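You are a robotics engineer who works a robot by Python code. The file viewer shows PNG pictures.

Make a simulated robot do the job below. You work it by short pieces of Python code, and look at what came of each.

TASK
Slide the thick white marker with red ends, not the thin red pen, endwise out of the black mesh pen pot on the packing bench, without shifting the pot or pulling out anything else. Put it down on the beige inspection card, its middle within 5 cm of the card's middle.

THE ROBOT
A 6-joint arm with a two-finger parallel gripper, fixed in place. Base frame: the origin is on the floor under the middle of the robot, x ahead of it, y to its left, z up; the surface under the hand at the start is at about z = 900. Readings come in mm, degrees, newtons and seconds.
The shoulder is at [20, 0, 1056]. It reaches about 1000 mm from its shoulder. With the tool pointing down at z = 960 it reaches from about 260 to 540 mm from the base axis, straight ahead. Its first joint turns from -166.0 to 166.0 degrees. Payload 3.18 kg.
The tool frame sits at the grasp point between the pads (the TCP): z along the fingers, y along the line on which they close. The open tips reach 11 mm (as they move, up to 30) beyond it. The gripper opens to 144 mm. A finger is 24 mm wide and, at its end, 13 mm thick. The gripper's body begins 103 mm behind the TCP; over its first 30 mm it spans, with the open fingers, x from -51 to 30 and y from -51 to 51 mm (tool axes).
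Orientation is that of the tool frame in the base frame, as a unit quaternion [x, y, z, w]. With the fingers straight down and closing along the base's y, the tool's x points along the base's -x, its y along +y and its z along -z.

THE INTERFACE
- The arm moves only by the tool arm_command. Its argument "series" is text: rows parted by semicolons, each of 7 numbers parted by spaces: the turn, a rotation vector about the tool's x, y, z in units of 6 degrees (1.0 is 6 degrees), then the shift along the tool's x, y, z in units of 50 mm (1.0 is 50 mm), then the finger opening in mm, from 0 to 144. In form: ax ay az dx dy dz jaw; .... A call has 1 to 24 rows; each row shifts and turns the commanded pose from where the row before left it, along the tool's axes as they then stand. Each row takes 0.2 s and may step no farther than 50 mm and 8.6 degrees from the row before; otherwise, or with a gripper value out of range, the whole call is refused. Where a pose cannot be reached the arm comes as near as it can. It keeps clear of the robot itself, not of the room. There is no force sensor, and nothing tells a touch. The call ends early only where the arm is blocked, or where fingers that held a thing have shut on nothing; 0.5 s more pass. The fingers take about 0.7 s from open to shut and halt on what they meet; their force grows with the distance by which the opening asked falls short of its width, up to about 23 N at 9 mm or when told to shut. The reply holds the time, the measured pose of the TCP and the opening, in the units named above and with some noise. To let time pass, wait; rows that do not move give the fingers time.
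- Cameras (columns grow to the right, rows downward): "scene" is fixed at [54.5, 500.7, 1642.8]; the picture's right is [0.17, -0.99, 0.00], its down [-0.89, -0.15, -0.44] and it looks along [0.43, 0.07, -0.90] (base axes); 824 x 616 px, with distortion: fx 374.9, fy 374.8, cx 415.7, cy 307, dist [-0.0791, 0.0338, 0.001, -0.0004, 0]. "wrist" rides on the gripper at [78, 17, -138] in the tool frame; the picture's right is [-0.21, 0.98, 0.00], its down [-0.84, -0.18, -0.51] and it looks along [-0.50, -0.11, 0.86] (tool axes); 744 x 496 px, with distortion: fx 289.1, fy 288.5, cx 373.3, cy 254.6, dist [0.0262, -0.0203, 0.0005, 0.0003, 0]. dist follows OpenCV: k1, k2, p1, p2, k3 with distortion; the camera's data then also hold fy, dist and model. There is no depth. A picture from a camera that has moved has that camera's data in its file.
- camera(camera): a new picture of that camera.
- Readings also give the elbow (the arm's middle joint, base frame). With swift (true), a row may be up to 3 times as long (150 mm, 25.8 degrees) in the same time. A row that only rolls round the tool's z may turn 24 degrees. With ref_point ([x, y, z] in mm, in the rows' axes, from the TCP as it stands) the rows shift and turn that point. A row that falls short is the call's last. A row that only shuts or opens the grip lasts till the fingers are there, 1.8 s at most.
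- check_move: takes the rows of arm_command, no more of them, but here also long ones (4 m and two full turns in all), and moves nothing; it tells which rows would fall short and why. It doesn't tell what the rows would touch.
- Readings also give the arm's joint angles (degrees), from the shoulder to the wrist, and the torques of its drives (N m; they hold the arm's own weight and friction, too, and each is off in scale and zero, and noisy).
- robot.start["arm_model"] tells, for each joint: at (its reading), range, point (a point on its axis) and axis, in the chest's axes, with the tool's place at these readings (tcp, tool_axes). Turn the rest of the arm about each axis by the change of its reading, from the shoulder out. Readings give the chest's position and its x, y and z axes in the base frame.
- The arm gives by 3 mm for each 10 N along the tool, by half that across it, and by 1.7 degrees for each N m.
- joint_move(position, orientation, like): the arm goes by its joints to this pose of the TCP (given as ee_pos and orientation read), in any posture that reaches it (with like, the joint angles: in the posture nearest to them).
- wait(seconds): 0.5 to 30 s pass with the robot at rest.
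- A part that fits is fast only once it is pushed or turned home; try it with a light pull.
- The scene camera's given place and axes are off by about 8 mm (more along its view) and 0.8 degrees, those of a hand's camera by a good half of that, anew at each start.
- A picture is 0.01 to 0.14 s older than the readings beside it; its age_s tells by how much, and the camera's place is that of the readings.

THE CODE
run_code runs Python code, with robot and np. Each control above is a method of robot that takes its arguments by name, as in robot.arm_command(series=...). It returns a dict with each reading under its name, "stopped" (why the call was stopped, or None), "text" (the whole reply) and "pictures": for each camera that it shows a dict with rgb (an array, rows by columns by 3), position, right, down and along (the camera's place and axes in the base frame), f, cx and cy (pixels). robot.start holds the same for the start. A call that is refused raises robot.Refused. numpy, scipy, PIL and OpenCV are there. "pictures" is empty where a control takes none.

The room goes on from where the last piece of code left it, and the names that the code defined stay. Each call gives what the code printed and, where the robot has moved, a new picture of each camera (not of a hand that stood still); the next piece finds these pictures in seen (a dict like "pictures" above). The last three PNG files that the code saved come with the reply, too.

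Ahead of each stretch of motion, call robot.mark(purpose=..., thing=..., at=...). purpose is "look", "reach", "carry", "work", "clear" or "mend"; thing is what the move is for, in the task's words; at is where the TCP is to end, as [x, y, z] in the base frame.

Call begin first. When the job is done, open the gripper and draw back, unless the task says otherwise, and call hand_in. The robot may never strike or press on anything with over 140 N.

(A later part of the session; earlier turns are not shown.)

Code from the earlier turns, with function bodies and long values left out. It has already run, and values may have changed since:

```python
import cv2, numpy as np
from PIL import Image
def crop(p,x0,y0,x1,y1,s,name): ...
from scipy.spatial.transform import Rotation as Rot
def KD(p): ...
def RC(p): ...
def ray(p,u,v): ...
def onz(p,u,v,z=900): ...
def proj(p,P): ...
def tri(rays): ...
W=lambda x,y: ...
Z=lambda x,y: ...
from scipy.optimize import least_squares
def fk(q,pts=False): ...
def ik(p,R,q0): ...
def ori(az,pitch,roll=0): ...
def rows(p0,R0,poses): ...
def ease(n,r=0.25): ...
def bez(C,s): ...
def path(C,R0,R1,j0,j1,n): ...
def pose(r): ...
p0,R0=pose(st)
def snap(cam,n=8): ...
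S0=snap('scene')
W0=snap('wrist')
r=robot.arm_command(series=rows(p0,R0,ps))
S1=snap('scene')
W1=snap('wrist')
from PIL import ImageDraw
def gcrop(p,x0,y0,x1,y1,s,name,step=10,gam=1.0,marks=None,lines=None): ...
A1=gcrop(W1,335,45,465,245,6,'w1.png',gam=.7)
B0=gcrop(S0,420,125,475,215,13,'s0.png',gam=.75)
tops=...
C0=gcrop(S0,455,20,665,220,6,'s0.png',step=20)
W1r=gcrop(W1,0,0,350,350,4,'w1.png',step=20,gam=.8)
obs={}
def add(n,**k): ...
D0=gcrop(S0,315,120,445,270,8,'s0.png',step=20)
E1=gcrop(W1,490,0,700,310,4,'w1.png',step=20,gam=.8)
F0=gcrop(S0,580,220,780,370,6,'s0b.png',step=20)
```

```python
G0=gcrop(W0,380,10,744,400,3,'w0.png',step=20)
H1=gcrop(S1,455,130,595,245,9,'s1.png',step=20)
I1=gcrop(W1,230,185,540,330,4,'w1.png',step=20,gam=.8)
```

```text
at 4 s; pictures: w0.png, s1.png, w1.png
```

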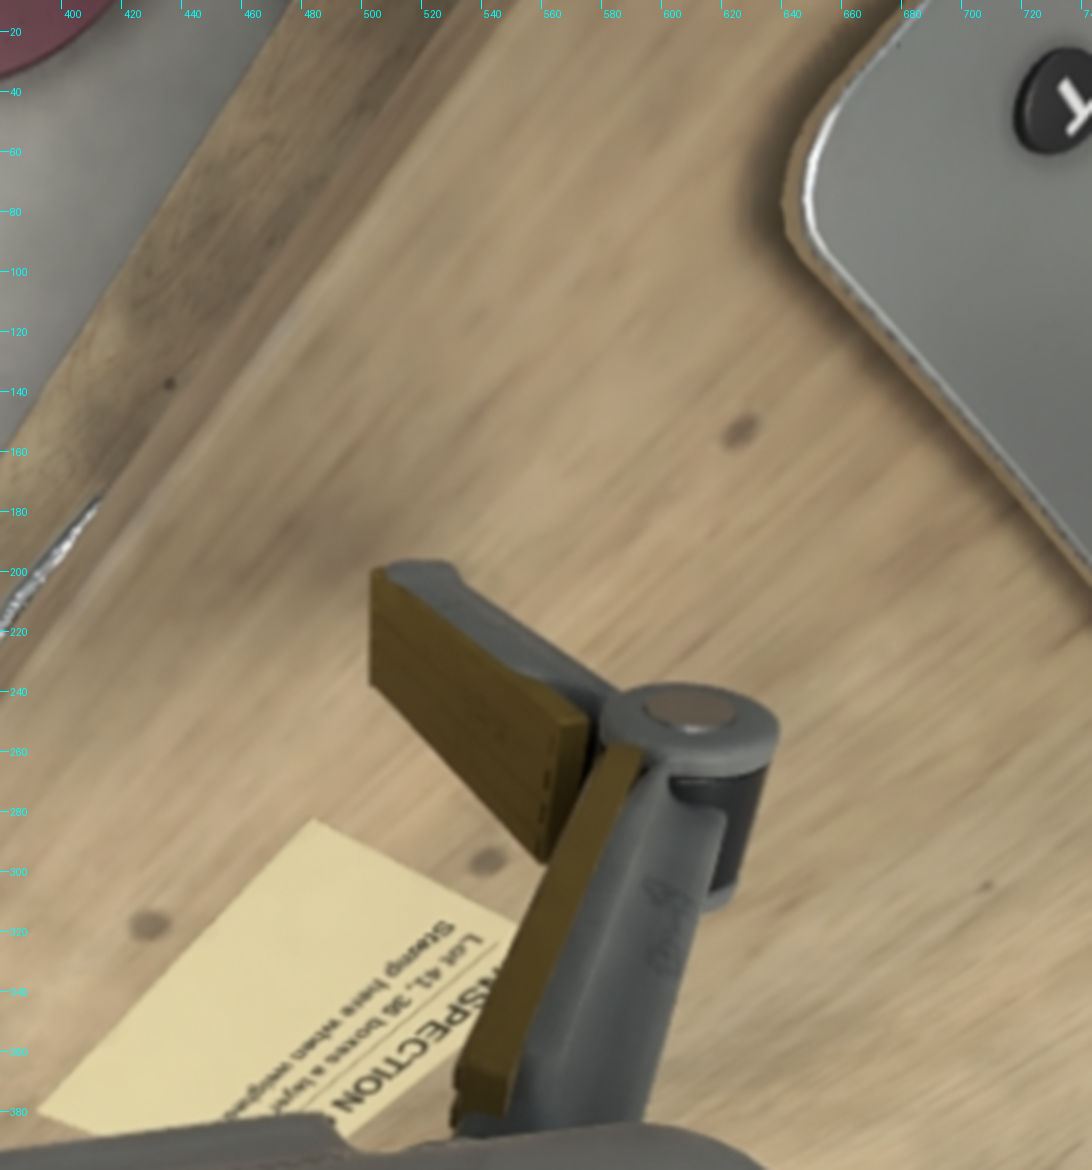

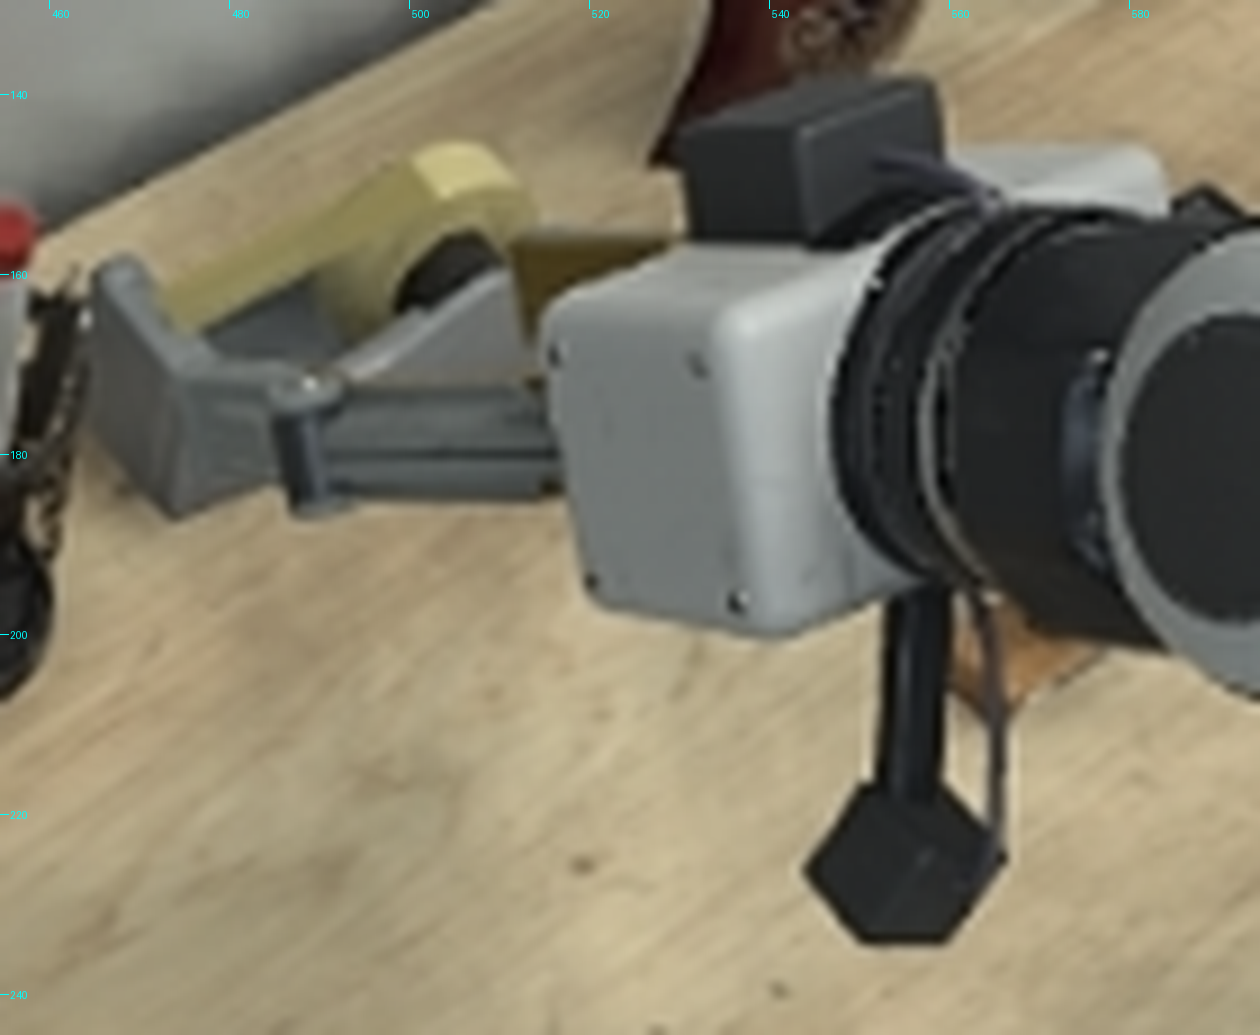

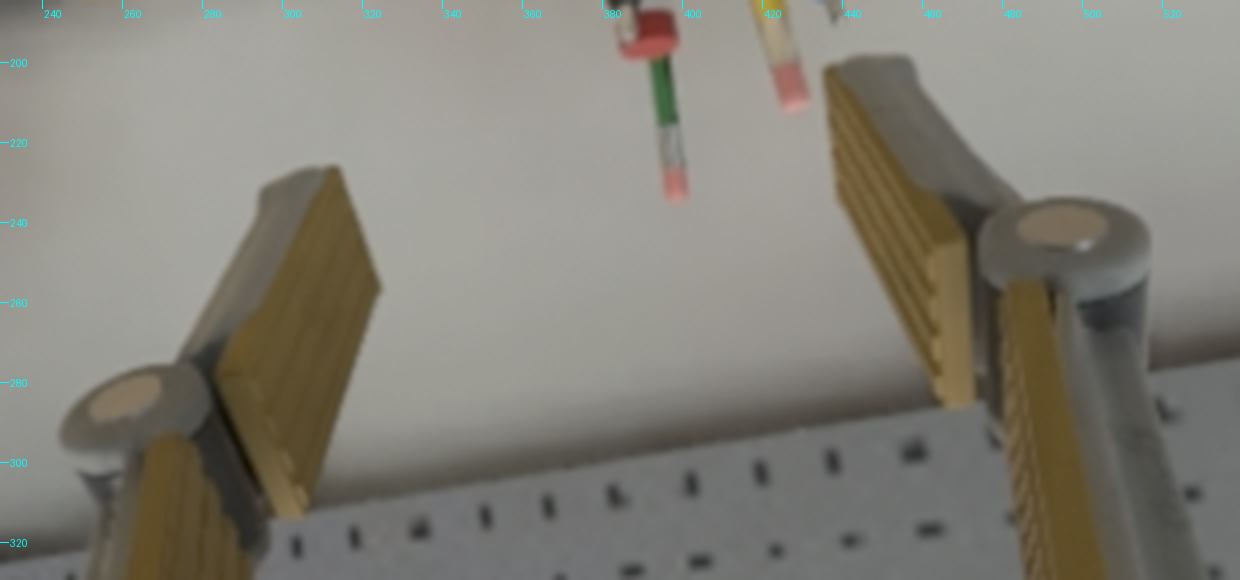

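```python
add('peg0',S0=D0(109,96),W1=E1(609,1074));add('peg1',S0=D0(202,49),W1=E1(504,1093));add('peg2',S0=D0(297,10),W1=E1(400,1107))
add('b_corner',S0=D0(117,856),W1=E1(526,232));add('b_k4',S0=D0(304,990),W1=E1(596,37))
add('sb1',S0=D0(609,792),W1=E1(128,213));add('sb2',S0=D0(501,913),W1=E1(359,89))
add('sw1',S0=D0(817,682),W1=E1(659,582));add('sw2',S0=D0(927,553),W1=E1(288,699))
add('b_c1',S0=F0(413,464),W0=G0(314,818));add('b_c2',S0=F0(623,266),W0=G0(37,1111))
add('b_k5',S0=F0(525,414),W0=G0(150,926));add('b_k6',S0=F0(280,388),W0=G0(487,861));add('b_k7',S0=F0(184,634),W0=G0(740,431));add('b_k8',S0=F0(121,241),W0=G0(986,885))
# tool pose of a wrist view, from the camera's data
pm1,Rm1=pose(r)
def orth(M): U,_,V=np.linalg.svd(M);return U@V
for Wv,(p,R) in ((W0,(p0,R0)),(W1,(pm1,Rm1))): print(R.T@(Wv['position']-p),np.round(R.T@RC(Wv),3).tolist())
views={'S0':S0,'W0':W0,'W1':W1,'S1':S1}
tool={'S0':(p0,R0),'W0':(p0,R0),'W1':(pm1,Rm1),'S1':(pm1,Rm1)}
J0=gcrop(W0,140,235,290,365,7,'w0.png',step=20,gam=.8)
```

```text
[  79.8   17.3 -136.4] [[-0.21, -0.842, -0.496], [0.978, -0.181, -0.107], [0.0, -0.508, 0.862]]
[  76.8   18.5 -138.7] [[-0.207, -0.844, -0.495], [0.978, -0.179, -0.105], [-0.0, -0.506, 0.863]]
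at 4 s; pictures: w0.png
```

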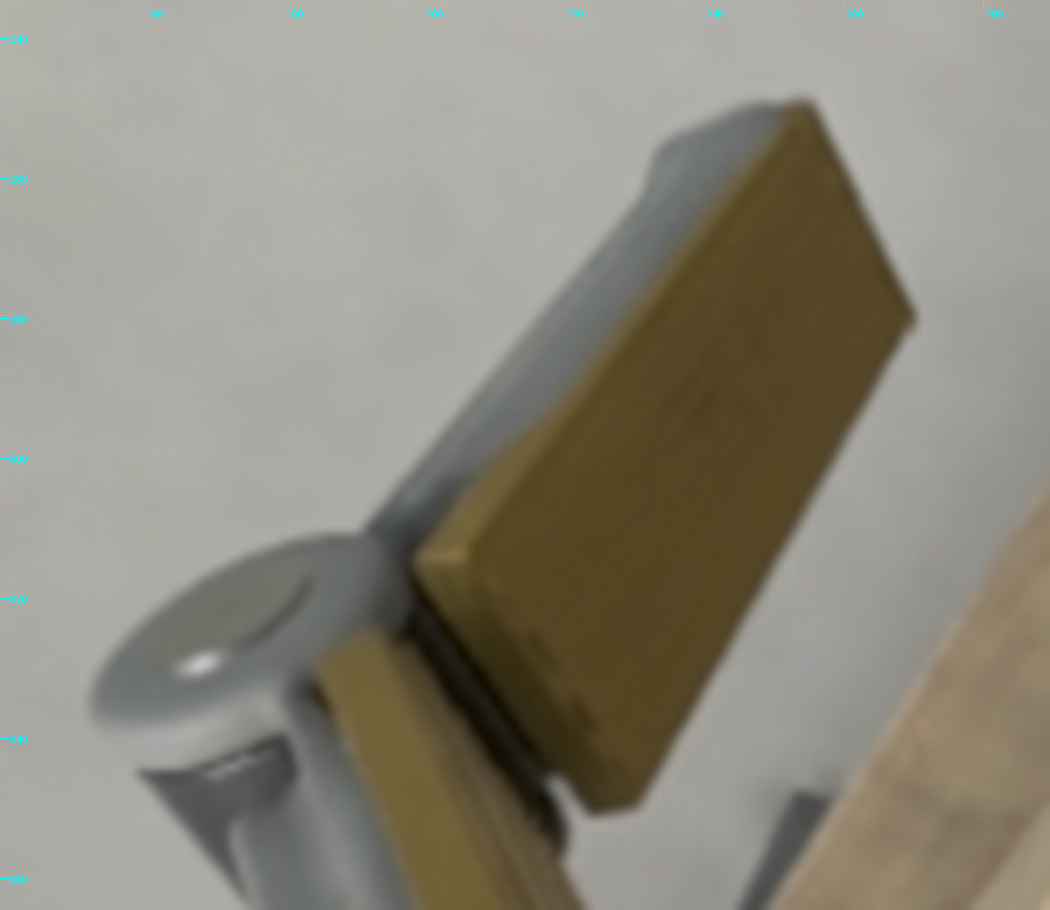

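```python
# finger features: (view, name, sx, sy, uv); point = (sx*a, sy*b, c) in the tool frame
fobs=[('W0','tip0',1,1,G0(370,568)),('W0','tip0',-1,1,G0(370,684)),('W0','tip0',1,-1,J0(811,96)),('W0','tip0',-1,-1,J0(918,320)),
('S0','tip0',1,-1,F0(927,703)),('S0','tip0',-1,-1,F0(915,638)),
('W0','heel0',1,1,G0(557,718)),('W0','heel0',-1,1,G0(540,864)),('W0','heel0',1,-1,J0(468,558)),('W0','heel0',-1,-1,J0(638,808)),
('W0','pin0',1,1,G0(689,709)),('W0','pin0',1,-1,J0(232,615)),('S0','pin0',1,1,F0(587,562)),
('W1','tip1',1,1,I1(823,68)),('W1','tip1',-1,1,I1(837,198)),('W1','tip1',1,-1,I1(339,165)),('W1','tip1',-1,-1,I1(382,288)),
('W1','heel1',1,1,I1(929,250)),('W1','heel1',-1,1,I1(944,408)),('W1','heel1',1,-1,I1(246,372)),('W1','heel1',-1,-1,I1(305,516)),
('W1','pin1',1,1,I1(1061,227)),('W1','pin1',1,-1,I1(126,398)),('S1','pin1',-1,1,H1(306,386))]
fprior={'tip0':([11,71.7,11],[2,1.5,1.5]),'tip1':([11,38.1,26],[2,1.5,5]),'heel0':([11,72,-25],[3,5,20]),'heel1':([11,38,-10],[3,5,20]),'pin0':([15,80,-30],[10,20,20]),'pin1':([15,50,-20],[10,20,20])}
def corr(v,x,dp=0):
    p=dict(v);R=orth(RC(v));p['position']=np.array(v['position'])+R@x[:3]+dp
    R=R@Rot.from_rotvec(np.radians(x[3:])).as_matrix();p['right'],p['down'],p['along']=R.T;return p
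def bundle(verbose=True):
    names=list(obs);fn=list(fprior);wv=[k for k in views if k[0]=='W']
    X0=np.array([tri([ray(views[v],*uv) for v,uv in obs[n].items()])[0] for n in names])
    x0=np.r_[np.zeros(12),900,np.zeros(6*len(wv)),X0.ravel(),np.array([fprior[n][0] for n in fn],float).ravel()]
    def un(x):
        i=13;dv=x[i:i+6*len(wv)].reshape(-1,6);i+=dv.size;X=x[i:i+3*len(names)].reshape(-1,3);i+=X.size;F=x[i:].reshape(-1,3)
        V={k:(corr(v,x[:6]) if k[0]=='S' else corr(v,x[6:12]+dv[wv.index(k)])) for k,v in views.items()}
        return V,dv,dict(zip(names,X)),dict(zip(fn,F))
    def f(x,lab=False):
        V,dv,X,F=un(x);res=[x[:3]/6,x[3:6]/.6,x[6:9]/3.5,x[9:12]/.4,[(x[12]-900)/10],(dv/[1.2,1.2,1.2,.1,.1,.1]).ravel()]
        for n in names:
            for v,uv in obs[n].items():
                e=proj(V[v],X[n])[0]-uv;res.append(e/.4)
                if lab and np.linalg.norm(e)>.7: print('  res',n,v,e)
            if n.startswith('b_'): res.append([(X[n][2]-x[12])/.5])
        for v,n,sx,sy,uv in fobs:
            p,R=tool[v];e=proj(V[v],p+R@(F[n]*[sx,sy,1]))[0]-uv;res.append(e/.7)
            if lab and np.linalg.norm(e)>1: print('  res',n,v,sx,sy,e)
        for n in fn:
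            res.append((F[n]-fprior[n][0])/fprior[n][1]); res.append([(F[n][0]-F[n[:-1]+'0'][0])/.2])
        return np.concatenate(res)
    s=least_squares(f,x0,loss='soft_l1',f_scale=2);f(s.x,verbose);V,dv,X,F=un(s.x)
    print('scene',s.x[:6],'wrist',s.x[6:12],'bench',s.x[12],'cost',s.cost,'\n',dv)
    return V,X,F,s.x
V,X,F,xs=bundle()
print(F)
for k,(a,b) in tops.items(): print(k,tri([ray(V['S0'],*a),ray(V['W1'],*b)]))
print({k:X[k] for k in('sw1','sw2','peg0','b_corner','p1a')})
```

```text
res b_k8 S0 [-33.8   1.2]
scene [  5.3  -4.1 -11.2  -0.7   0.3   0.5] wrist [-2.9  1.2 -3.  -0.  -0.2  0.3] bench 898.292067830366 cost 194.82502317743675 
 [[ 1.   1.5  0.3 -0.  -0.   0. ]
 [-1.4 -1.3 -0.7  0.   0.   0. ]]
{'tip0': array([11.8, 71.8, 10.3]), 'tip1': array([11.7, 38.7, 27.5]), 'heel0': array([ 11.5,  73.4, -45.6]), 'heel1': array([ 11.3,  39.9, -29.8]), 'pin0': array([ 12.6,  86. , -49.3]), 'pin1': array([ 12.6,  53. , -32.7])}
marker (array([ 735.3,  512.7, 1037. ]), [0.2, 0.2])
green (array([ 767.5,  536.6, 1071. ]), [0.6, 0.6])
yellow (array([ 684.5,  514.7, 1072.8]), [0.0, 0.0])
blue (array([ 703.5,  552.2, 1042.3]), [0.8, 0.8])
black (array([ 717. ,  493.3, 1043.2]), [0.1, 0.1])
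{'sw1': array([ 538.7,  570.3, 1083.1]), 'sw2': array([ 583.1,  549.5, 1082.6]), 'peg0': array([ 624.2,  755.8, 1160.9]), 'b_corner': array([593.2, 799.9, 898.1]), 'p1a': array([ 943.8,  326. , 1113.1])}
at 4 s; pictures: none, as the robot has not moved
```

```python
obs.pop('b_k8')
V,X,F,xs=bundle()
print(F)
T={}
for k,(a,b) in tops.items(): T[k],e=tri([ray(V['S0'],*a),ray(V['W1'],*b)]);print(k,T[k],e)
def plane(v,a,b):
    o,d1=ray(v,*a);_,d2=ray(v,*b);n=np.cross(d1,d2);n/=np.linalg.norm(n);return n,n@o
def lineat(pl,z):
    A=np.array([n[:2] for n,c in pl]);b=np.array([c-n[2]*z for n,c in pl]);return np.r_[np.linalg.lstsq(A,b,rcond=None)[0],z]
L={'marker':[('S0',B0(460,395),B0(397,900)),('W1',A1(345,908),A1(236,290))],
'green':[('S0',B0(358,100),B0(323,740)),('W1',A1(385,1132),A1(360,935))],
'yellow':[('S0',B0(434,442),B0(350,990)),('W1',A1(563,997),A1(355,240))],
'blue':[('S0',B0(219,490),B0(240,820)),('W1',A1(626,872),A1(487,440))],
'black':[('S0',B0(548,510),B0(500,690)),('W1',A1(313,897),A1(250,330))]}
for k,l in L.items():
    pl=[plane(V[v],a,b) for v,a,b in l];print(k,lineat(pl,903),lineat(pl,995),lineat(pl,1035))
def circ(c,rad,z,n=60): t=np.linspace(0,2*np.pi,n);return np.c_[c[0]+rad*np.cos(t),c[1]+rad*np.sin(t),np.full(n,z)]
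rimp={'S0':[B0(*q) for q in [(360,764),(250,745),(470,748),(150,600),(260,473),(380,452),(565,650)]],'W1':[A1(*q) for q in [(450,553),(350,572),(250,622),(188,700),(230,760),(400,762),(530,705),(593,630),(550,570)]]}
def f(x):
    return [np.min(np.linalg.norm(proj(V[v],circ(x,x[2],x[3],3000))-q,axis=1)) for v in rimp for q in rimp[v]]
s=least_squares(f,[727,525,39,995],diff_step=1e-4);rim=s.x;print('rim',rim,s.fun)
for z in (1030,1040,1045): 
    P=onz(V['S0'],*B0(187,335),z);print('red',P,proj(V['W1'],P))
```

```text
res heel0 W0 1 1 [0.3 1. ]
scene [  5.9  -1.4 -12.   -0.6   0.2   0.5] wrist [-3.2  0.8 -3.  -0.1 -0.1  0.3] bench 897.5092383365351 cost 23.103474835437087 
 [[ 0.8  1.5  0.1 -0.   0.   0. ]
 [-1.3 -1.4 -0.4  0.  -0.   0. ]]
{'tip0': array([11.8, 72. , 10.7]), 'tip1': array([11.7, 38.6, 27.5]), 'heel0': array([ 11.5,  73.7, -45.2]), 'heel1': array([ 11.3,  39.9, -29.5]), 'pin0': array([ 12.7,  86.3, -48.9]), 'pin1': array([ 12.7,  52.9, -32.5])}
marker [ 736.3  513.5 1036.9] [0.3, 0.3]
green [ 768.5  537.5 1071.1] [0.5, 0.5]
yellow [ 685.3  515.4 1072.7] [0.0, 0.0]
blue [ 704.4  553.1 1042.2] [0.8, 0.8]
black [ 718.   494.1 1043. ] [0.2, 0.2]
marker [735.8 514.4 903. ] [735.8 513.7 995. ] [ 735.8  513.4 1035. ]
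green [745.1 531.5 903. ] [758.6 535.  995. ] [ 764.5  536.6 1035. ]
yellow [707.4 521.  903. ] [695.4 517.9 995. ] [ 690.2  516.6 1035. ]
blue [709.9 540.  903. ] [705.2 548.1 995. ] [ 703.1  551.6 1035. ]
black [720.9 507.  903. ] [718.9 498.5 995. ] [ 718.   494.8 1035. ]
rim [727.5 527.1  39.  992.8] [0.2 0.3 0.  0.2 0.1 0.4 0.1 0.6 0.3 0.4 0.4 0.5 0.3 0.3 0.1 0.1]
red [ 751.3  563.9 1030. ] [[417.9 196.9]]
red [ 740.1  562.7 1040. ] [[424.4 201.1]]
red [ 734.5  562.2 1045. ] [[427.7 203.3]]
at 4 s; pictures: none, as the robot has not moved
```

```python
def ontool(v,uv,x=12):
    p,R=tool[v];o,d=ray(V[v],*uv);o=R.T@(o-p);d=R.T@d;return o+d*(x-o[0])/d[0]
for q in [(850,57),(911,57),(920,85),(960,140),(1020,197),(1150,240),(980,245),(1065,198),(1065,275)]: print(q,ontool('W1',I1(*q))-[0,38.2,0])
# diameters
for k,a,b,z in [('marker',(299,912),(390,897),1034),('black',(279,825),(332,818),1033),('blackclip',(262,810),(330,805),1030),('yellow',(502,865),(543,852),1050),('markerlow',(222,480),(311,465),945)]:
    o,d1=ray(V['W1'],*A1(*a));_,d2=ray(V['W1'],*A1(*b));P=T[k[:6] if k[0]!='b' else 'black'].copy();P[2]=z
    print(k,np.arccos(d1@d2)*np.linalg.norm(P-o))
pens={'black':([720.9,507,903],T['black'],5),'yellow':([707.4,521,903],T['yellow'],3.8),'green':([745.1,531.5,903],T['green'],3.8),'blue':([709.9,540,903],T['blue'],5),'red':([730,545,903],[738,562.5,1042],5)}
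M=np.array([736,513.5,1037.])
def fdist(Q,op,tip=29.5):
    x,y,z=np.abs(Q[:,0]),np.abs(Q[:,1])-op/2,Q[:,2]
    def box(y0,y1,z0,z1,w=12): return np.sqrt(np.maximum(x-w,0)**2+np.maximum(np.maximum(y0-y,y-y1),0)**2+np.maximum(np.maximum(z0-z,z-z1),0)**2)
    th=np.interp(z,[tip-60,tip-12],[19,13])
    d1=box(0,th,tip-60,tip)
    d2=np.hypot(np.maximum(x-13,0),np.maximum(np.hypot(y-14.7,z-(tip-60))-10,0))
    d3=box(3,np.interp(z,[-103,-30],[42-op/2,23]),-103,tip-60)
    return np.minimum(np.minimum(d1,d2),d3)
def clear(p,R,op):
    return {k:round(float(fdist((np.linspace(a,b,200)-p)@R,op).min()-rad),1) for k,(a,b,rad) in pens.items() if k in('black','yellow','green')}
def gp(az,th,over=10.5,zc=1024,tip=29.5):
    R=ori(az,th);d=(over-12*np.sin(np.radians(th)))/np.cos(np.radians(th))
    return np.r_[M[:2],zc]-R[:,2]*(tip-d),R
for th in(25,30,35,40):
    for az in(44,47,50,53):
        p,R=gp(az,th);q,e=ik(p,R,[-30,55,0,55,50,20,-50]);q2,e2=ik(p+[0,0,115],R,q)
        print(th,az,clear(p,R,30),clear(p,R,17),min(clear(p+[0,0,h],R,17)['yellow'] for h in range(0,60,4)),q,q2[3],e2)
```

```text
(850, 57) [12.   4.9 28.4]
(911, 57) [12.  12.9 23.6]
(920, 85) [12.  11.5 12.9]
(960, 140) [12.  11.5 -6.4]
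(1020, 197) [ 12.   13.4 -23.4]
(1150, 240) [ 12.   21.9 -36.9]
(980, 245) [ 12.    6.4 -32. ]
(1065, 198) [ 12.   17.6 -25.4]
(1065, 275) [ 12.   12.2 -40.5]
marker 17.18164670043077
black 9.16763509831375
blackclip 11.728401820822238
yellow 6.742728796178637
markerlow 17.506267100043388
25 44 {'black': 8.5, 'yellow': -1.2, 'green': 23.8} {'black': 2.0, 'yellow': 2.6, 'green': 21.5} 2.2 [ -32.1   47.7    0.    74.3  120.8   12.5 -126.5] 65.62566602706394 0.0
25 47 {'black': 9.1, 'yellow': 0.7, 'green': 22.9} {'black': 2.6, 'yellow': 5.1, 'green': 20.9} 4.8 [ -30.9   48.2    0.    73.2  110.5   15.5 -118.2] 64.51869347592054 0.0
25 50 {'black': 7.8, 'yellow': 2.3, 'green': 21.9} {'black': 1.3, 'yellow': 7.6, 'green': 20.4} 7.4 [ -29.7   48.9    0.    71.9  102.9   18.8 -112.5] 63.053180922842294 0.0
25 53 {'black': 6.5, 'yellow': 3.8, 'green': 21.0} {'black': -0.0, 'yellow': 10.2, 'green': 19.9} 10.0 [ -28.6   49.7    0.    70.3   96.9   22.2 -108.4] 61.20999169970566 0.0
30 44 {'black': 8.5, 'yellow': -3.3, 'green': 23.7} {'black': 2.0, 'yellow': 1.1, 'green': 21.4} 1.0 [-32.3  47.9   0.   69.8  74.1  10.5 -79.7] 59.11202895338331 0.0
30 47 {'black': 9.2, 'yellow': -0.9, 'green': 22.8} {'black': 2.7, 'yellow': 3.6, 'green': 20.9} 3.5 [-31.2  48.4   0.   68.8  74.5  14.2 -82.1] 57.94435094065244 0.0
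30 50 {'black': 7.9, 'yellow': 1.7, 'green': 21.9} {'black': 1.4, 'yellow': 6.1, 'green': 20.4} 6.1 [-30.1  49.    0.   67.4  73.9  17.9 -83.4] 56.389187810273874 0.0
30 53 {'black': 6.6, 'yellow': 4.0, 'green': 21.0} {'black': 0.1, 'yellow': 8.6, 'green': 19.9} 8.6 [-29.   49.8   0.   65.8  72.8  21.7 -84.2] 54.41685272723303 0.0
35 44 {'black': 8.5, 'yellow': -3.8, 'green': 23.7} {'black': 2.0, 'yellow': -0.2, 'green': 21.4} -0.2 [-32.6  48.8   0.   64.1  36.8  15.7 -42.3] 50.70240108544985 0.0
35 47 {'black': 9.3, 'yellow': -3.0, 'green': 22.8} {'black': 2.8, 'yellow': 2.2, 'green': 20.8} 2.2 [-31.5  49.3   0.   63.1  43.5  18.5 -51. ] 49.39798161154966 0.0
35 50 {'black': 8.0, 'yellow': -0.5, 'green': 21.8} {'black': 1.5, 'yellow': 4.6, 'green': 20.3} 4.6 [-30.5  49.9   0.   61.7  47.8  21.7 -57.2] 47.63995034747903 0.0
35 53 {'black': 6.6, 'yellow': 2.1, 'green': 20.9} {'black': 0.2, 'yellow': 7.0, 'green': 19.8} 7.0 [-29.4  50.8   0.   60.   50.5  25.1 -61.8] 45.37052237841605 0.0
40 44 {'black': 8.5, 'yellow': -3.8, 'green': 23.7} {'black': 2.0, 'yellow': -0.6, 'green': 21.3} -0.6 [-32.8  50.6   0.   56.9  20.9  24.5 -26.4] 38.888611269118236 0.0
40 47 {'black': 9.4, 'yellow': -3.8, 'green': 22.7} {'black': 2.9, 'yellow': 1.3, 'green': 20.8} 1.3 [-31.8  51.1   0.   55.8  26.6  26.6 -34. ] 37.1692629033674 0.0
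40 50 {'black': 8.1, 'yellow': -2.5, 'green': 21.8} {'black': 1.6, 'yellow': 3.4, 'green': 20.3} 3.4 [-30.9  51.8   0.   54.4  31.1  29.  -40.4] 34.7516977943704 0.0
40 53 {'black': 6.7, 'yellow': -0.0, 'green': 20.9} {'black': 0.3, 'yellow': 5.6, 'green': 19.8} 5.6 [-29.9  52.7   0.   52.6  34.6  31.8 -45.7] 31.395780207557753 0.0
at 4 s; pictures: none, as the robot has not moved
```

```python
G,RG=gp(49,30)
P2=G-RG[:,2]*60
ps=path([pm1,P2-RG[:,2]*35,P2],Rm1,RG,76,28,9)
q=r['joint angles']
for pp,RR,j in ps:
    q,e=ik(pp,RR,q);print(pp,q,e,clear(pp,RR,j))
ser=rows(pm1,Rm1,ps);c=robot.check_move(series=ser)['text'];print(c)
assert 'every row' in c
robot.mark(purpose='reach',thing='thick white marker with red ends',at=P2.tolist())
r=robot.arm_command(series=ser);print(r['text'])
pm2,Rm2=pose(r);print(pm2-P2,np.degrees(Rot.from_matrix(RG.T@Rm2).as_rotvec()))
S2=snap('scene');W2=snap('wrist')
A2=gcrop(W2,320,40,480,290,5,'w2.png',gam=.7,step=20)
```

```text
[ 625.4  415.1 1117.8] [-33.4  25.8   0.   89.6  12.1  13.4 -14.1] 0.0 {'black': 111.0, 'yellow': 81.8, 'green': 160.1}
[ 635.7  420.3 1109.5] [-32.7  27.7   0.   88.7  22.6  12.2 -25.7] 0.0 {'black': 97.3, 'yellow': 69.2, 'green': 147.5}
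[ 646.7  426.4 1100.6] [-31.9  29.8   0.   87.5  36.4  11.5 -40.7] 0.0 {'black': 82.3, 'yellow': 55.7, 'green': 134.0}
[ 656.8  432.6 1092.5] [-31.1  31.8   0.   86.3  50.2  11.6 -55.7] 0.0 {'black': 68.4, 'yellow': 43.5, 'green': 121.6}
[ 665.8  438.7 1085. ] [-30.5  33.8   0.   85.   62.3  12.4 -69. ] 0.0 {'black': 55.5, 'yellow': 32.8, 'green': 110.0}
[ 673.8  444.8 1078.3] [-29.9  35.6   0.   83.6  71.8  13.7 -79.6] 0.0 {'black': 43.6, 'yellow': 24.1, 'green': 98.7}
[ 680.9  451.  1072.4] [-29.4  37.4   0.   82.3  79.   15.3 -88. ] 0.0 {'black': 32.7, 'yellow': 17.6, 'green': 87.8}
[ 686.2  456.3 1067.8] [-29.   38.9   0.   81.1  83.8  16.8 -93.6] 0.0 {'black': 24.1, 'yellow': 13.4, 'green': 79.0}
[ 688.1  458.4 1066.2] [-28.8  39.5   0.   80.6  85.3  17.4 -95.5] 0.0 {'black': 20.9, 'yellow': 12.1, 'green': 75.7}
every row is in reach
t: 6.5
ee_pos: [687.7, 460.3, 1064.8]
orientation: [-0.361, 0.788, 0.209, 0.453]
gripper_width: 26.6
joint angles: [-28.9, 39.8, 0.0, 79.9, 83.4, 17.7, -93.7]
joint torques: [1.2, -26.24, 0.22, -9.6, 0.44, -0.23, 0.01]
elbow: [266.0, 133.7, 1334.5]
joints allow a turn about the tool's z of: [270.0, -80.0]
chest position: [-0.5, 0.4, 1055.1]
chest axes: [[1.0, 0.0, 0.0], [0.0, 1.0, 0.0], [0.0, 0.0, 1.0]]
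[-0.4  1.9 -1.4] [-0.3  0.2 -0. ]
at 7 s; pictures: scene, wrist, w2.png
```

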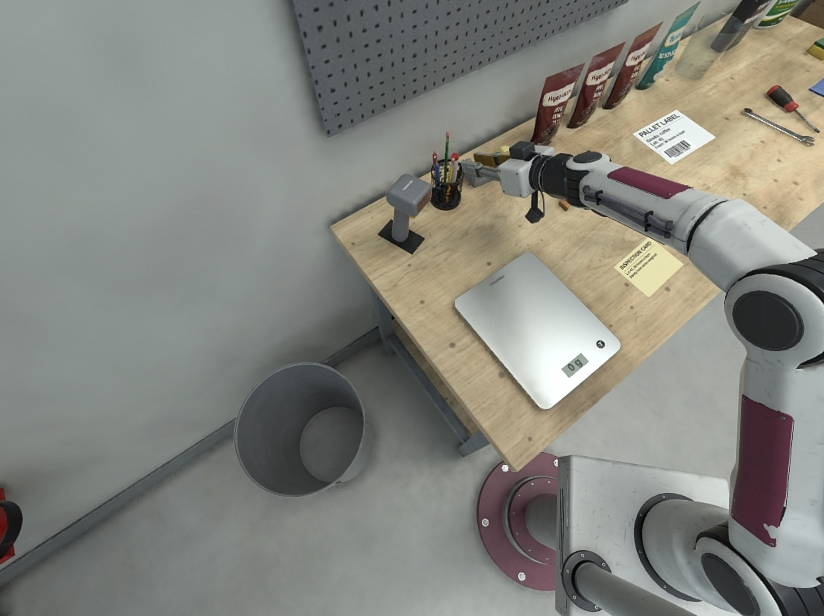

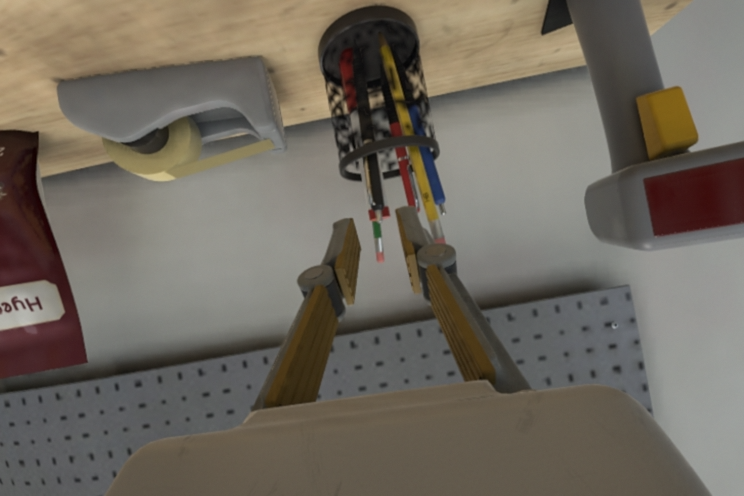

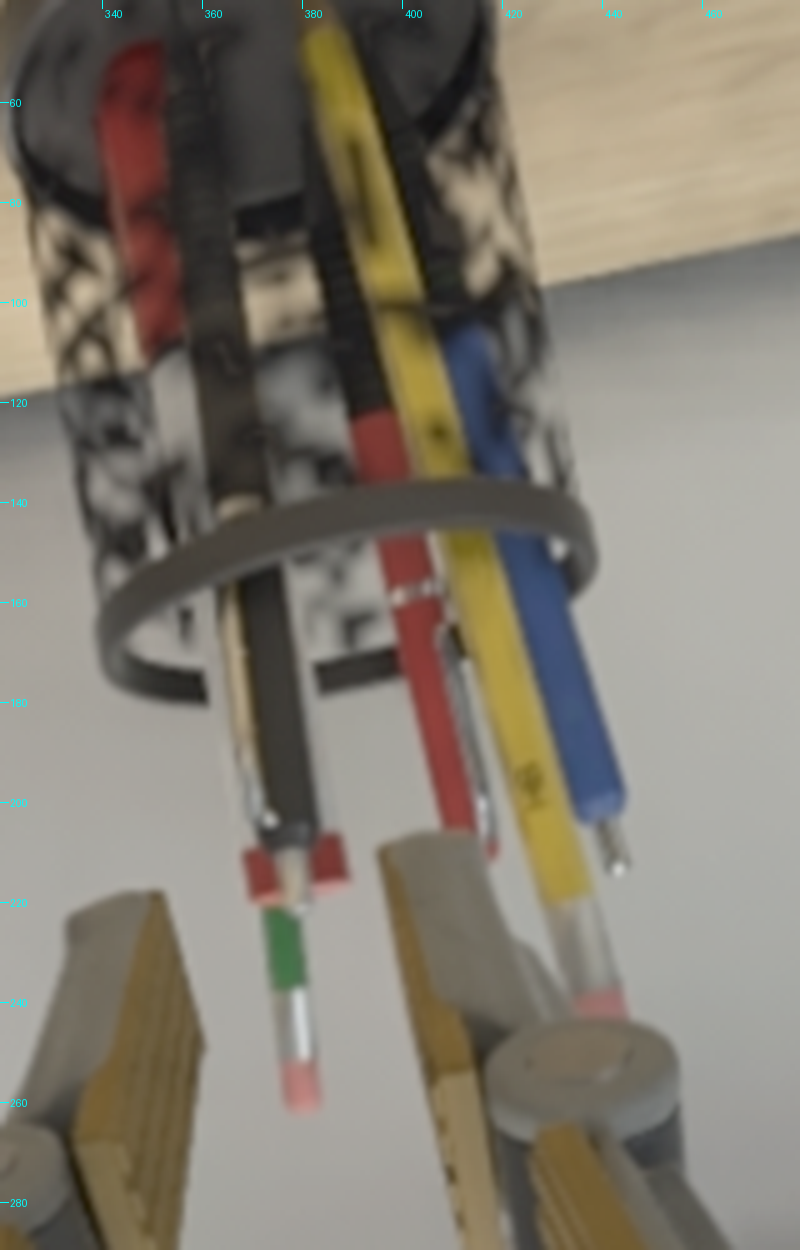

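```python
views['W2']=W2;views['S2']=S2;tool['W2']=tool['S2']=(pm2,Rm2)
print(Rm2.T@(W2['position']-pm2))
Vp=corr(W2,xs[6:12])
nm=['p1a','b_p1','peg0','peg1','peg2','sb1','sw2','marker','green','b_corner']
print({n:proj(Vp,X[n])[0] for n in nm})
print(A2(298,893),A2(304,1110),A2(297,912),proj(Vp,T['black']),A2(621,874),proj(Vp,T['blue']))
K2=gcrop(W2,520,0,744,340,4,'w2a.png',gam=.8,step=20)
L2=gcrop(W2,285,190,470,315,7,'w2b.png',gam=.7,step=20)
M2=gcrop(S2,425,125,545,205,11,'s2.png',gam=.8,step=20)
```

```text
[  77.9   15.8 -139. ]
{'p1a': array([ 86.8, 362.2]), 'b_p1': array([ 36.6, 131. ]), 'peg0': array([626.2, 294.8]), 'peg1': array([602.4, 299.7]), 'peg2': array([578.3, 303.4]), 'sb1': array([539.6,  34.4]), 'sw2': array([651.2, 232.9]), 'marker': array([378.8, 216.3]), 'green': array([379.7, 258.6]), 'b_corner': array([620.5,  57.1])}
(379.1, 218.1) (380.3, 261.5) (378.9, 221.9) [[378.7 220.2]] (443.7, 214.3) [[440.1 211.9]]
at 7 s; pictures: w2a.png, w2b.png, s2.png
```

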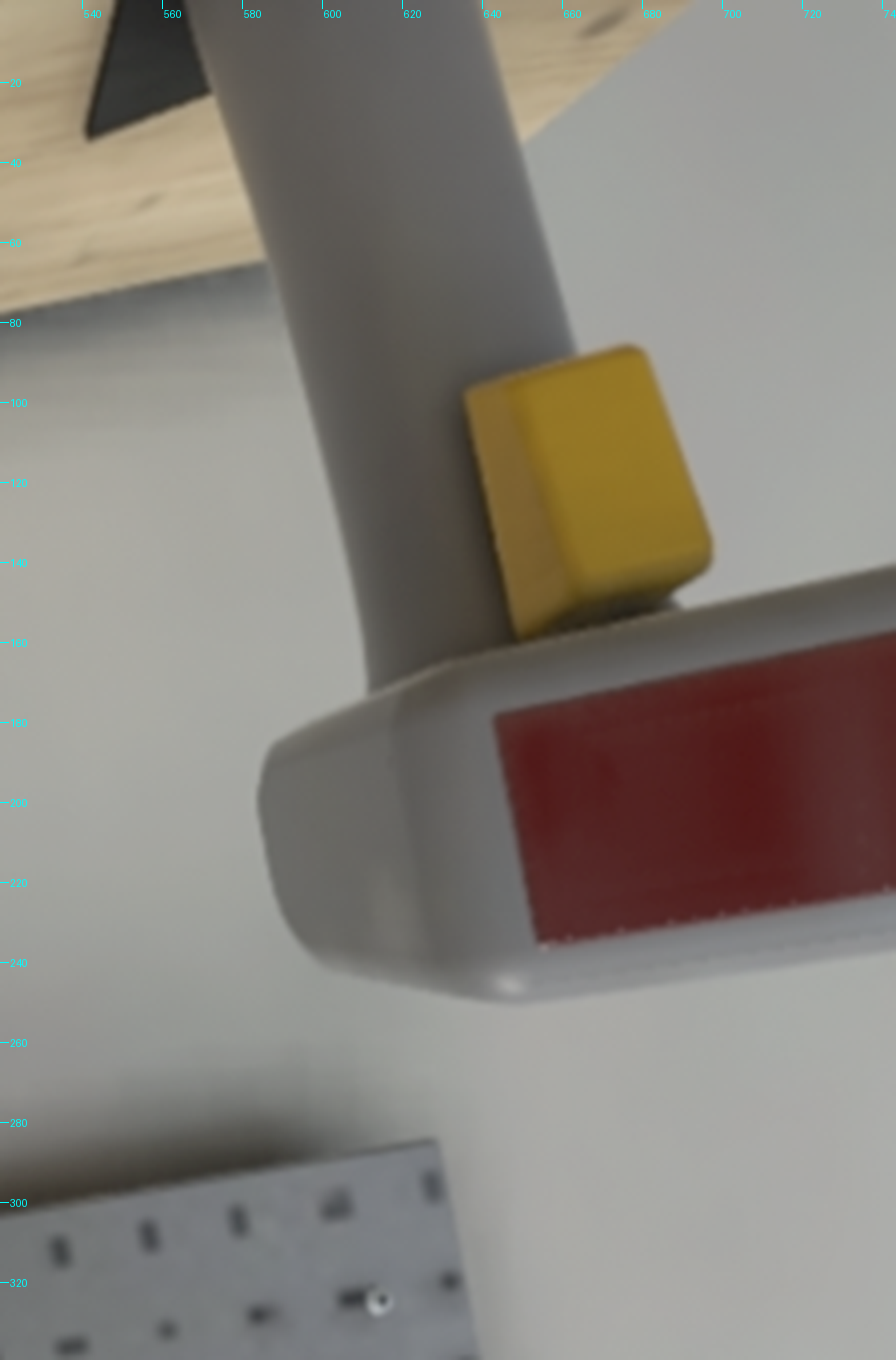

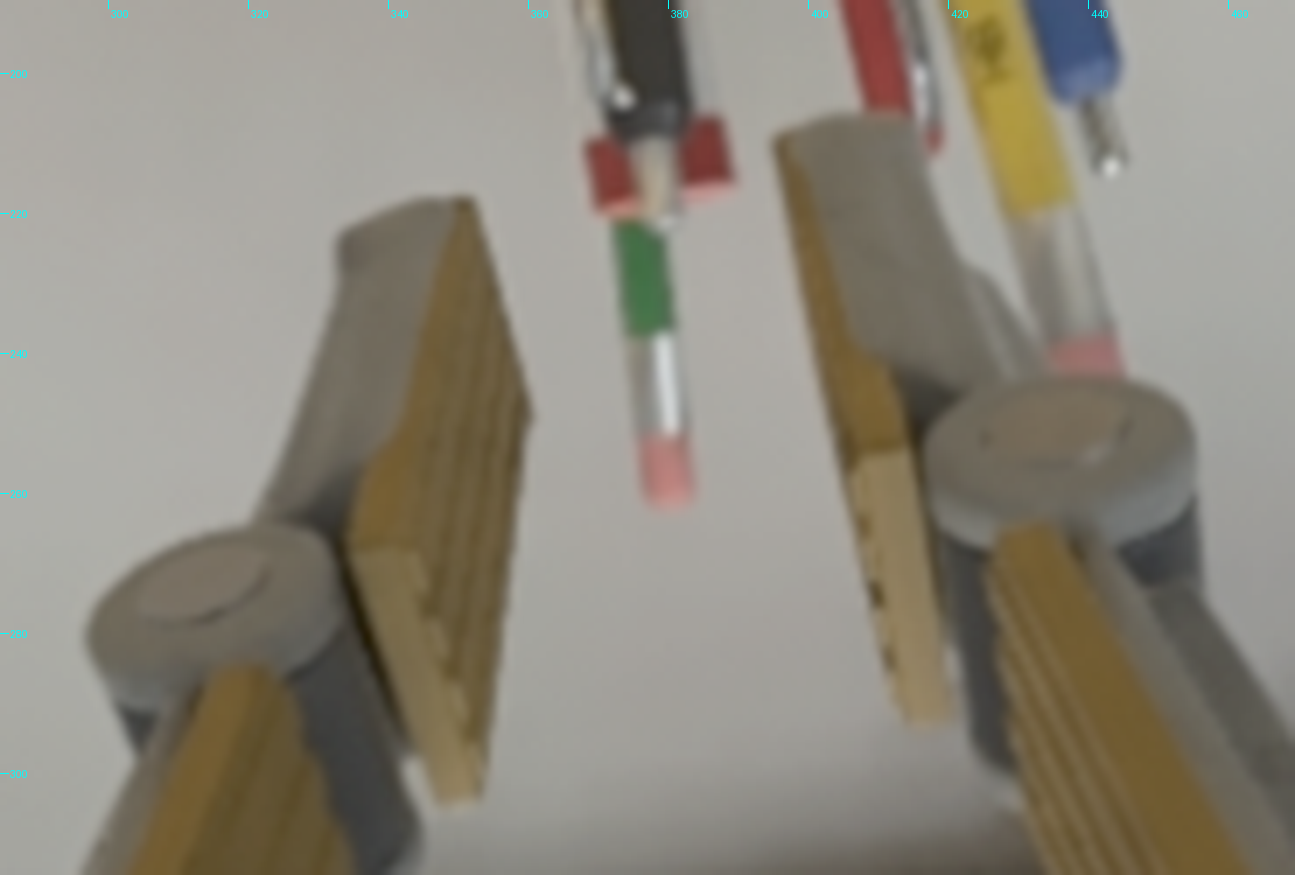

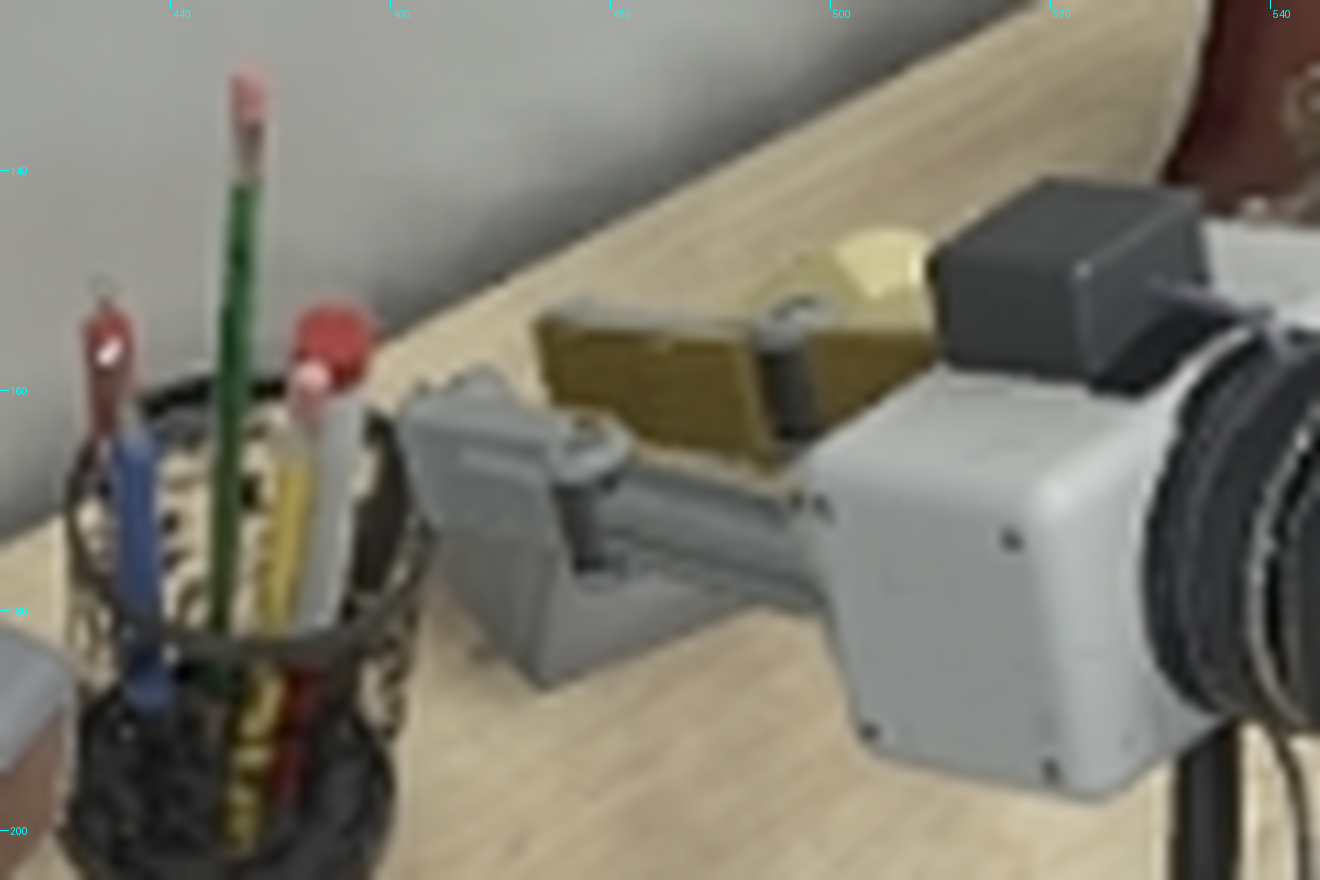

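```python
N2=gcrop(W2,0,110,130,390,4,'w2c.png',gam=.8,step=20)
```

```text
at 7 s; pictures: w2c.png
```

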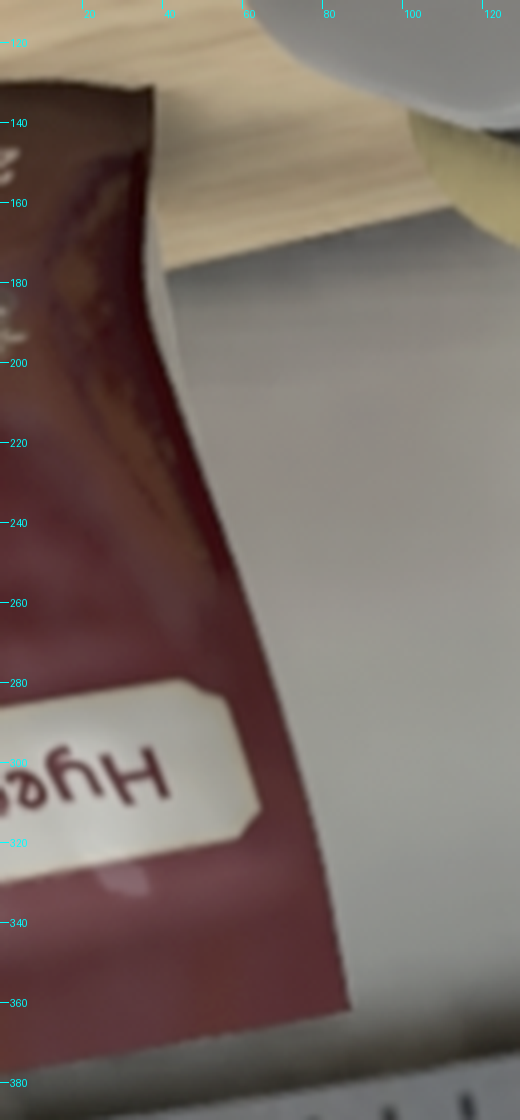

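```python
add('p1a',W2=N2(352,1010));add('b_p1',W2=N2(155,86));add('peg0',W2=K2(432,1187));add('peg1',W2=K2(336,1205));add('peg2',W2=K2(238,1221))
add('sb1',W2=K2(89,141));add('sw2',W2=K2(537,946));add('b_k4',W2=K2(606,25))
add('marker',W2=L2(666,200));add('green',W2=L2(670,504));add('black',S0=tops['black'][0],W1=tops['black'][1],W2=L2(661,226));add('blue',S0=tops['blue'][0],W1=tops['blue'][1],W2=L2(1112,171))
add('sw3',W1=E1(245,549),W2=K2(494,715))
fobs+=[('W2','tip2',1,1,L2(772,138)),('W2','tip2',1,-1,L2(472,196)),('W2','tip2',-1,-1,L2(534,412)),
('W2','heel2',1,1,L2(842,466)),('W2','heel2',-1,1,L2(900,726)),('W2','heel2',1,-1,L2(412,546)),('W2','heel2',-1,-1,L2(484,799)),
('W2','pin2',1,1,L2(1055,428)),('W2','pin2',1,-1,L2(202,582)),('S2','pin2',-1,1,M2(587,440)),('S2','pin2',-1,-1,M2(795,308)),('S2','tip2',-1,-1,M2(533,322))]
fprior.update({'tip2':([11,13.3,30],[2,1.5,2]),'heel2':([11,14,-27],[3,5,20]),'pin2':([13,28,-30],[10,20,20])})
V,X,F,xs=bundle()
print(F)
for k in('marker','black','yellow','green','blue'): print(k,X[k],Rm2.T@(X[k]-pm2))
L['marker'].append(('W2',L2(666,200),A2(235,640)));L['marker'].pop()
L['black'].append(('W2',A2(297,912),A2(210,280)));L['yellow'].append(('W2',A2(600,1005),A2(330,60)))
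for k,l in L.items():
    pl=[plane(V[v],a,b) for v,a,b in l];print(k,lineat(pl,903),lineat(pl,995),lineat(pl,1035),Rm2.T@(lineat(pl,1030)-pm2))
    if k in pens: pens[k]=(lineat(pl,903),lineat(pl,X[k][2]),{'black':4.8,'yellow':3.7}.get(k,4))
M=X['marker']
for az in (47,48,49,50):
    G,RG=gp(az,30,over=11,zc=M[2]-14,tip=F['tip2'][2])
    print(az,G,Rm2.T@(G-pm2),[clear(G-RG[:,2]*s,RG,27)['yellow'] for s in (40,20,10,0)],clear(G,RG,17))
```

```text
res green S0 [ 0.9 -0.3]
  res blue S0 [0.2 0.8]
  res blue W1 [0.6 0.6]
  res sw3 W1 [ 0.1 -0.7]
  res heel0 W0 1 1 [0.4 1.4]
  res pin1 S1 -1 1 [-0.8 -1. ]
scene [  8.7  -2.4 -10.8  -0.7   0.2   0.3] wrist [-3.   1.3 -5.1 -0.   0.1  0.2] bench 900.3083249371941 cost 47.90587506610867 
 [[ 0.2  1.9  0.4 -0.  -0.   0. ]
 [-2.2 -0.9 -0.9  0.1  0.1  0.1]
 [ 1.2 -0.5 -0.  -0.  -0.1 -0.1]]
{'tip0': array([11.8, 72.3,  9.4]), 'tip1': array([11.7, 39. , 26.7]), 'heel0': array([ 11.4,  73.9, -46.9]), 'heel1': array([ 11.4,  40.3, -31.1]), 'pin0': array([ 13.1,  86.2, -51. ]), 'pin1': array([ 13.1,  53.2, -34.6]), 'tip2': array([11.7, 13.8, 26.7]), 'heel2': array([ 11.2,  14.8, -30.6]), 'pin2': array([ 13.1,  27.9, -34. ])}
marker [ 731.4  511.4 1038.7] [-11.2   0.1  71.2]
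black [ 714.   492.2 1044.5] [-3.3  0.8 46. ]
yellow [ 681.7  513.5 1073.9] [-26.1  39.3  27. ]
green [ 762.9  534.2 1073.7] [-60.5  -8.8  86.3]
blue [ 697.8  549.8 1044.6] [-19.9  50.7  74.6]
marker [731.4 512.5 903. ] [731.8 512.  995. ] [ 731.9  511.8 1035. ] [-4.  -0.  76.1]
green [740.3 529.4 903. ] [754.1 533.2 995. ] [ 760.1  534.8 1035. ] [-21.7  -6.  106.6]
yellow [703.2 518.9 903. ] [691.3 516.  995. ] [ 686.1  514.7 1035. ] [ 9.7 36.3 52.7]
blue [705.8 537.6 903. ] [701.2 545.9 995. ] [ 699.3  549.5 1035. ] [-7.5 48.8 82.4]
black [717.2 505.3 903. ] [715.3 496.9 995. ] [ 714.5  493.3 1035. ] [ 8.6  1.4 54.6]
47 [ 719.   498.2 1035.2] [ 0.9  0.9 57.4] [5.3, 4.4, 3.1, -1.9] {'black': 3.2, 'yellow': 2.1, 'green': 18.8}
48 [ 719.3  497.9 1035.2] [ 0.9  0.5 57.3] [5.9, 5.0, 3.7, -1.0] {'black': 2.8, 'yellow': 2.9, 'green': 18.7}
49 [ 719.5  497.7 1035.2] [ 0.9  0.2 57.3] [6.4, 5.4, 4.2, -0.2] {'black': 2.4, 'yellow': 3.7, 'green': 18.5}
50 [ 719.7  497.5 1035.2] [ 0.9 -0.1 57.3] [7.0, 5.9, 4.8, 0.7] {'black': 1.9, 'yellow': 4.5, 'green': 18.3}
at 7 s; pictures: none, as the robot has not moved
```

```python
G=pm2+Rm2@np.array([1.0,0,58.0])
ps=path([pm2,G],Rm2,Rm2,28,28,7)
robot.mark(purpose='reach',thing='thick white marker with red ends',at=G.tolist())
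r=robot.arm_command(series=rows(pm2,Rm2,ps));print(r['text'])
pm3,Rm3=pose(r);print(Rm2.T@(pm3-G))
S3=snap('scene');W3=snap('wrist')
A3=gcrop(W3,300,80,480,300,5,'w3.png',gam=.7,step=20)
M3=gcrop(S3,420,120,510,215,11,'s3.png',gam=.8,step=20)
```

```text
t: 8.3
ee_pos: [720.0, 498.6, 1035.2]
orientation: [-0.361, 0.789, 0.207, 0.452]
gripper_width: 26.6
joint angles: [-30.5, 48.6, 0.0, 68.2, 73.6, 16.9, -82.6]
joint torques: [1.44, -29.26, -0.02, -10.17, 0.51, -0.46, -0.05]
elbow: [296.7, 163.8, 1288.0]
joints allow a turn about the tool's z of: [260.0, -90.0]
chest position: [-0.5, 0.4, 1055.1]
chest axes: [[1.0, 0.0, 0.0], [0.0, 1.0, 0.0], [0.0, 0.0, 1.0]]
[-0.6  0.4  0.2]
at 8 s; pictures: scene, wrist, w3.png, s3.png
```

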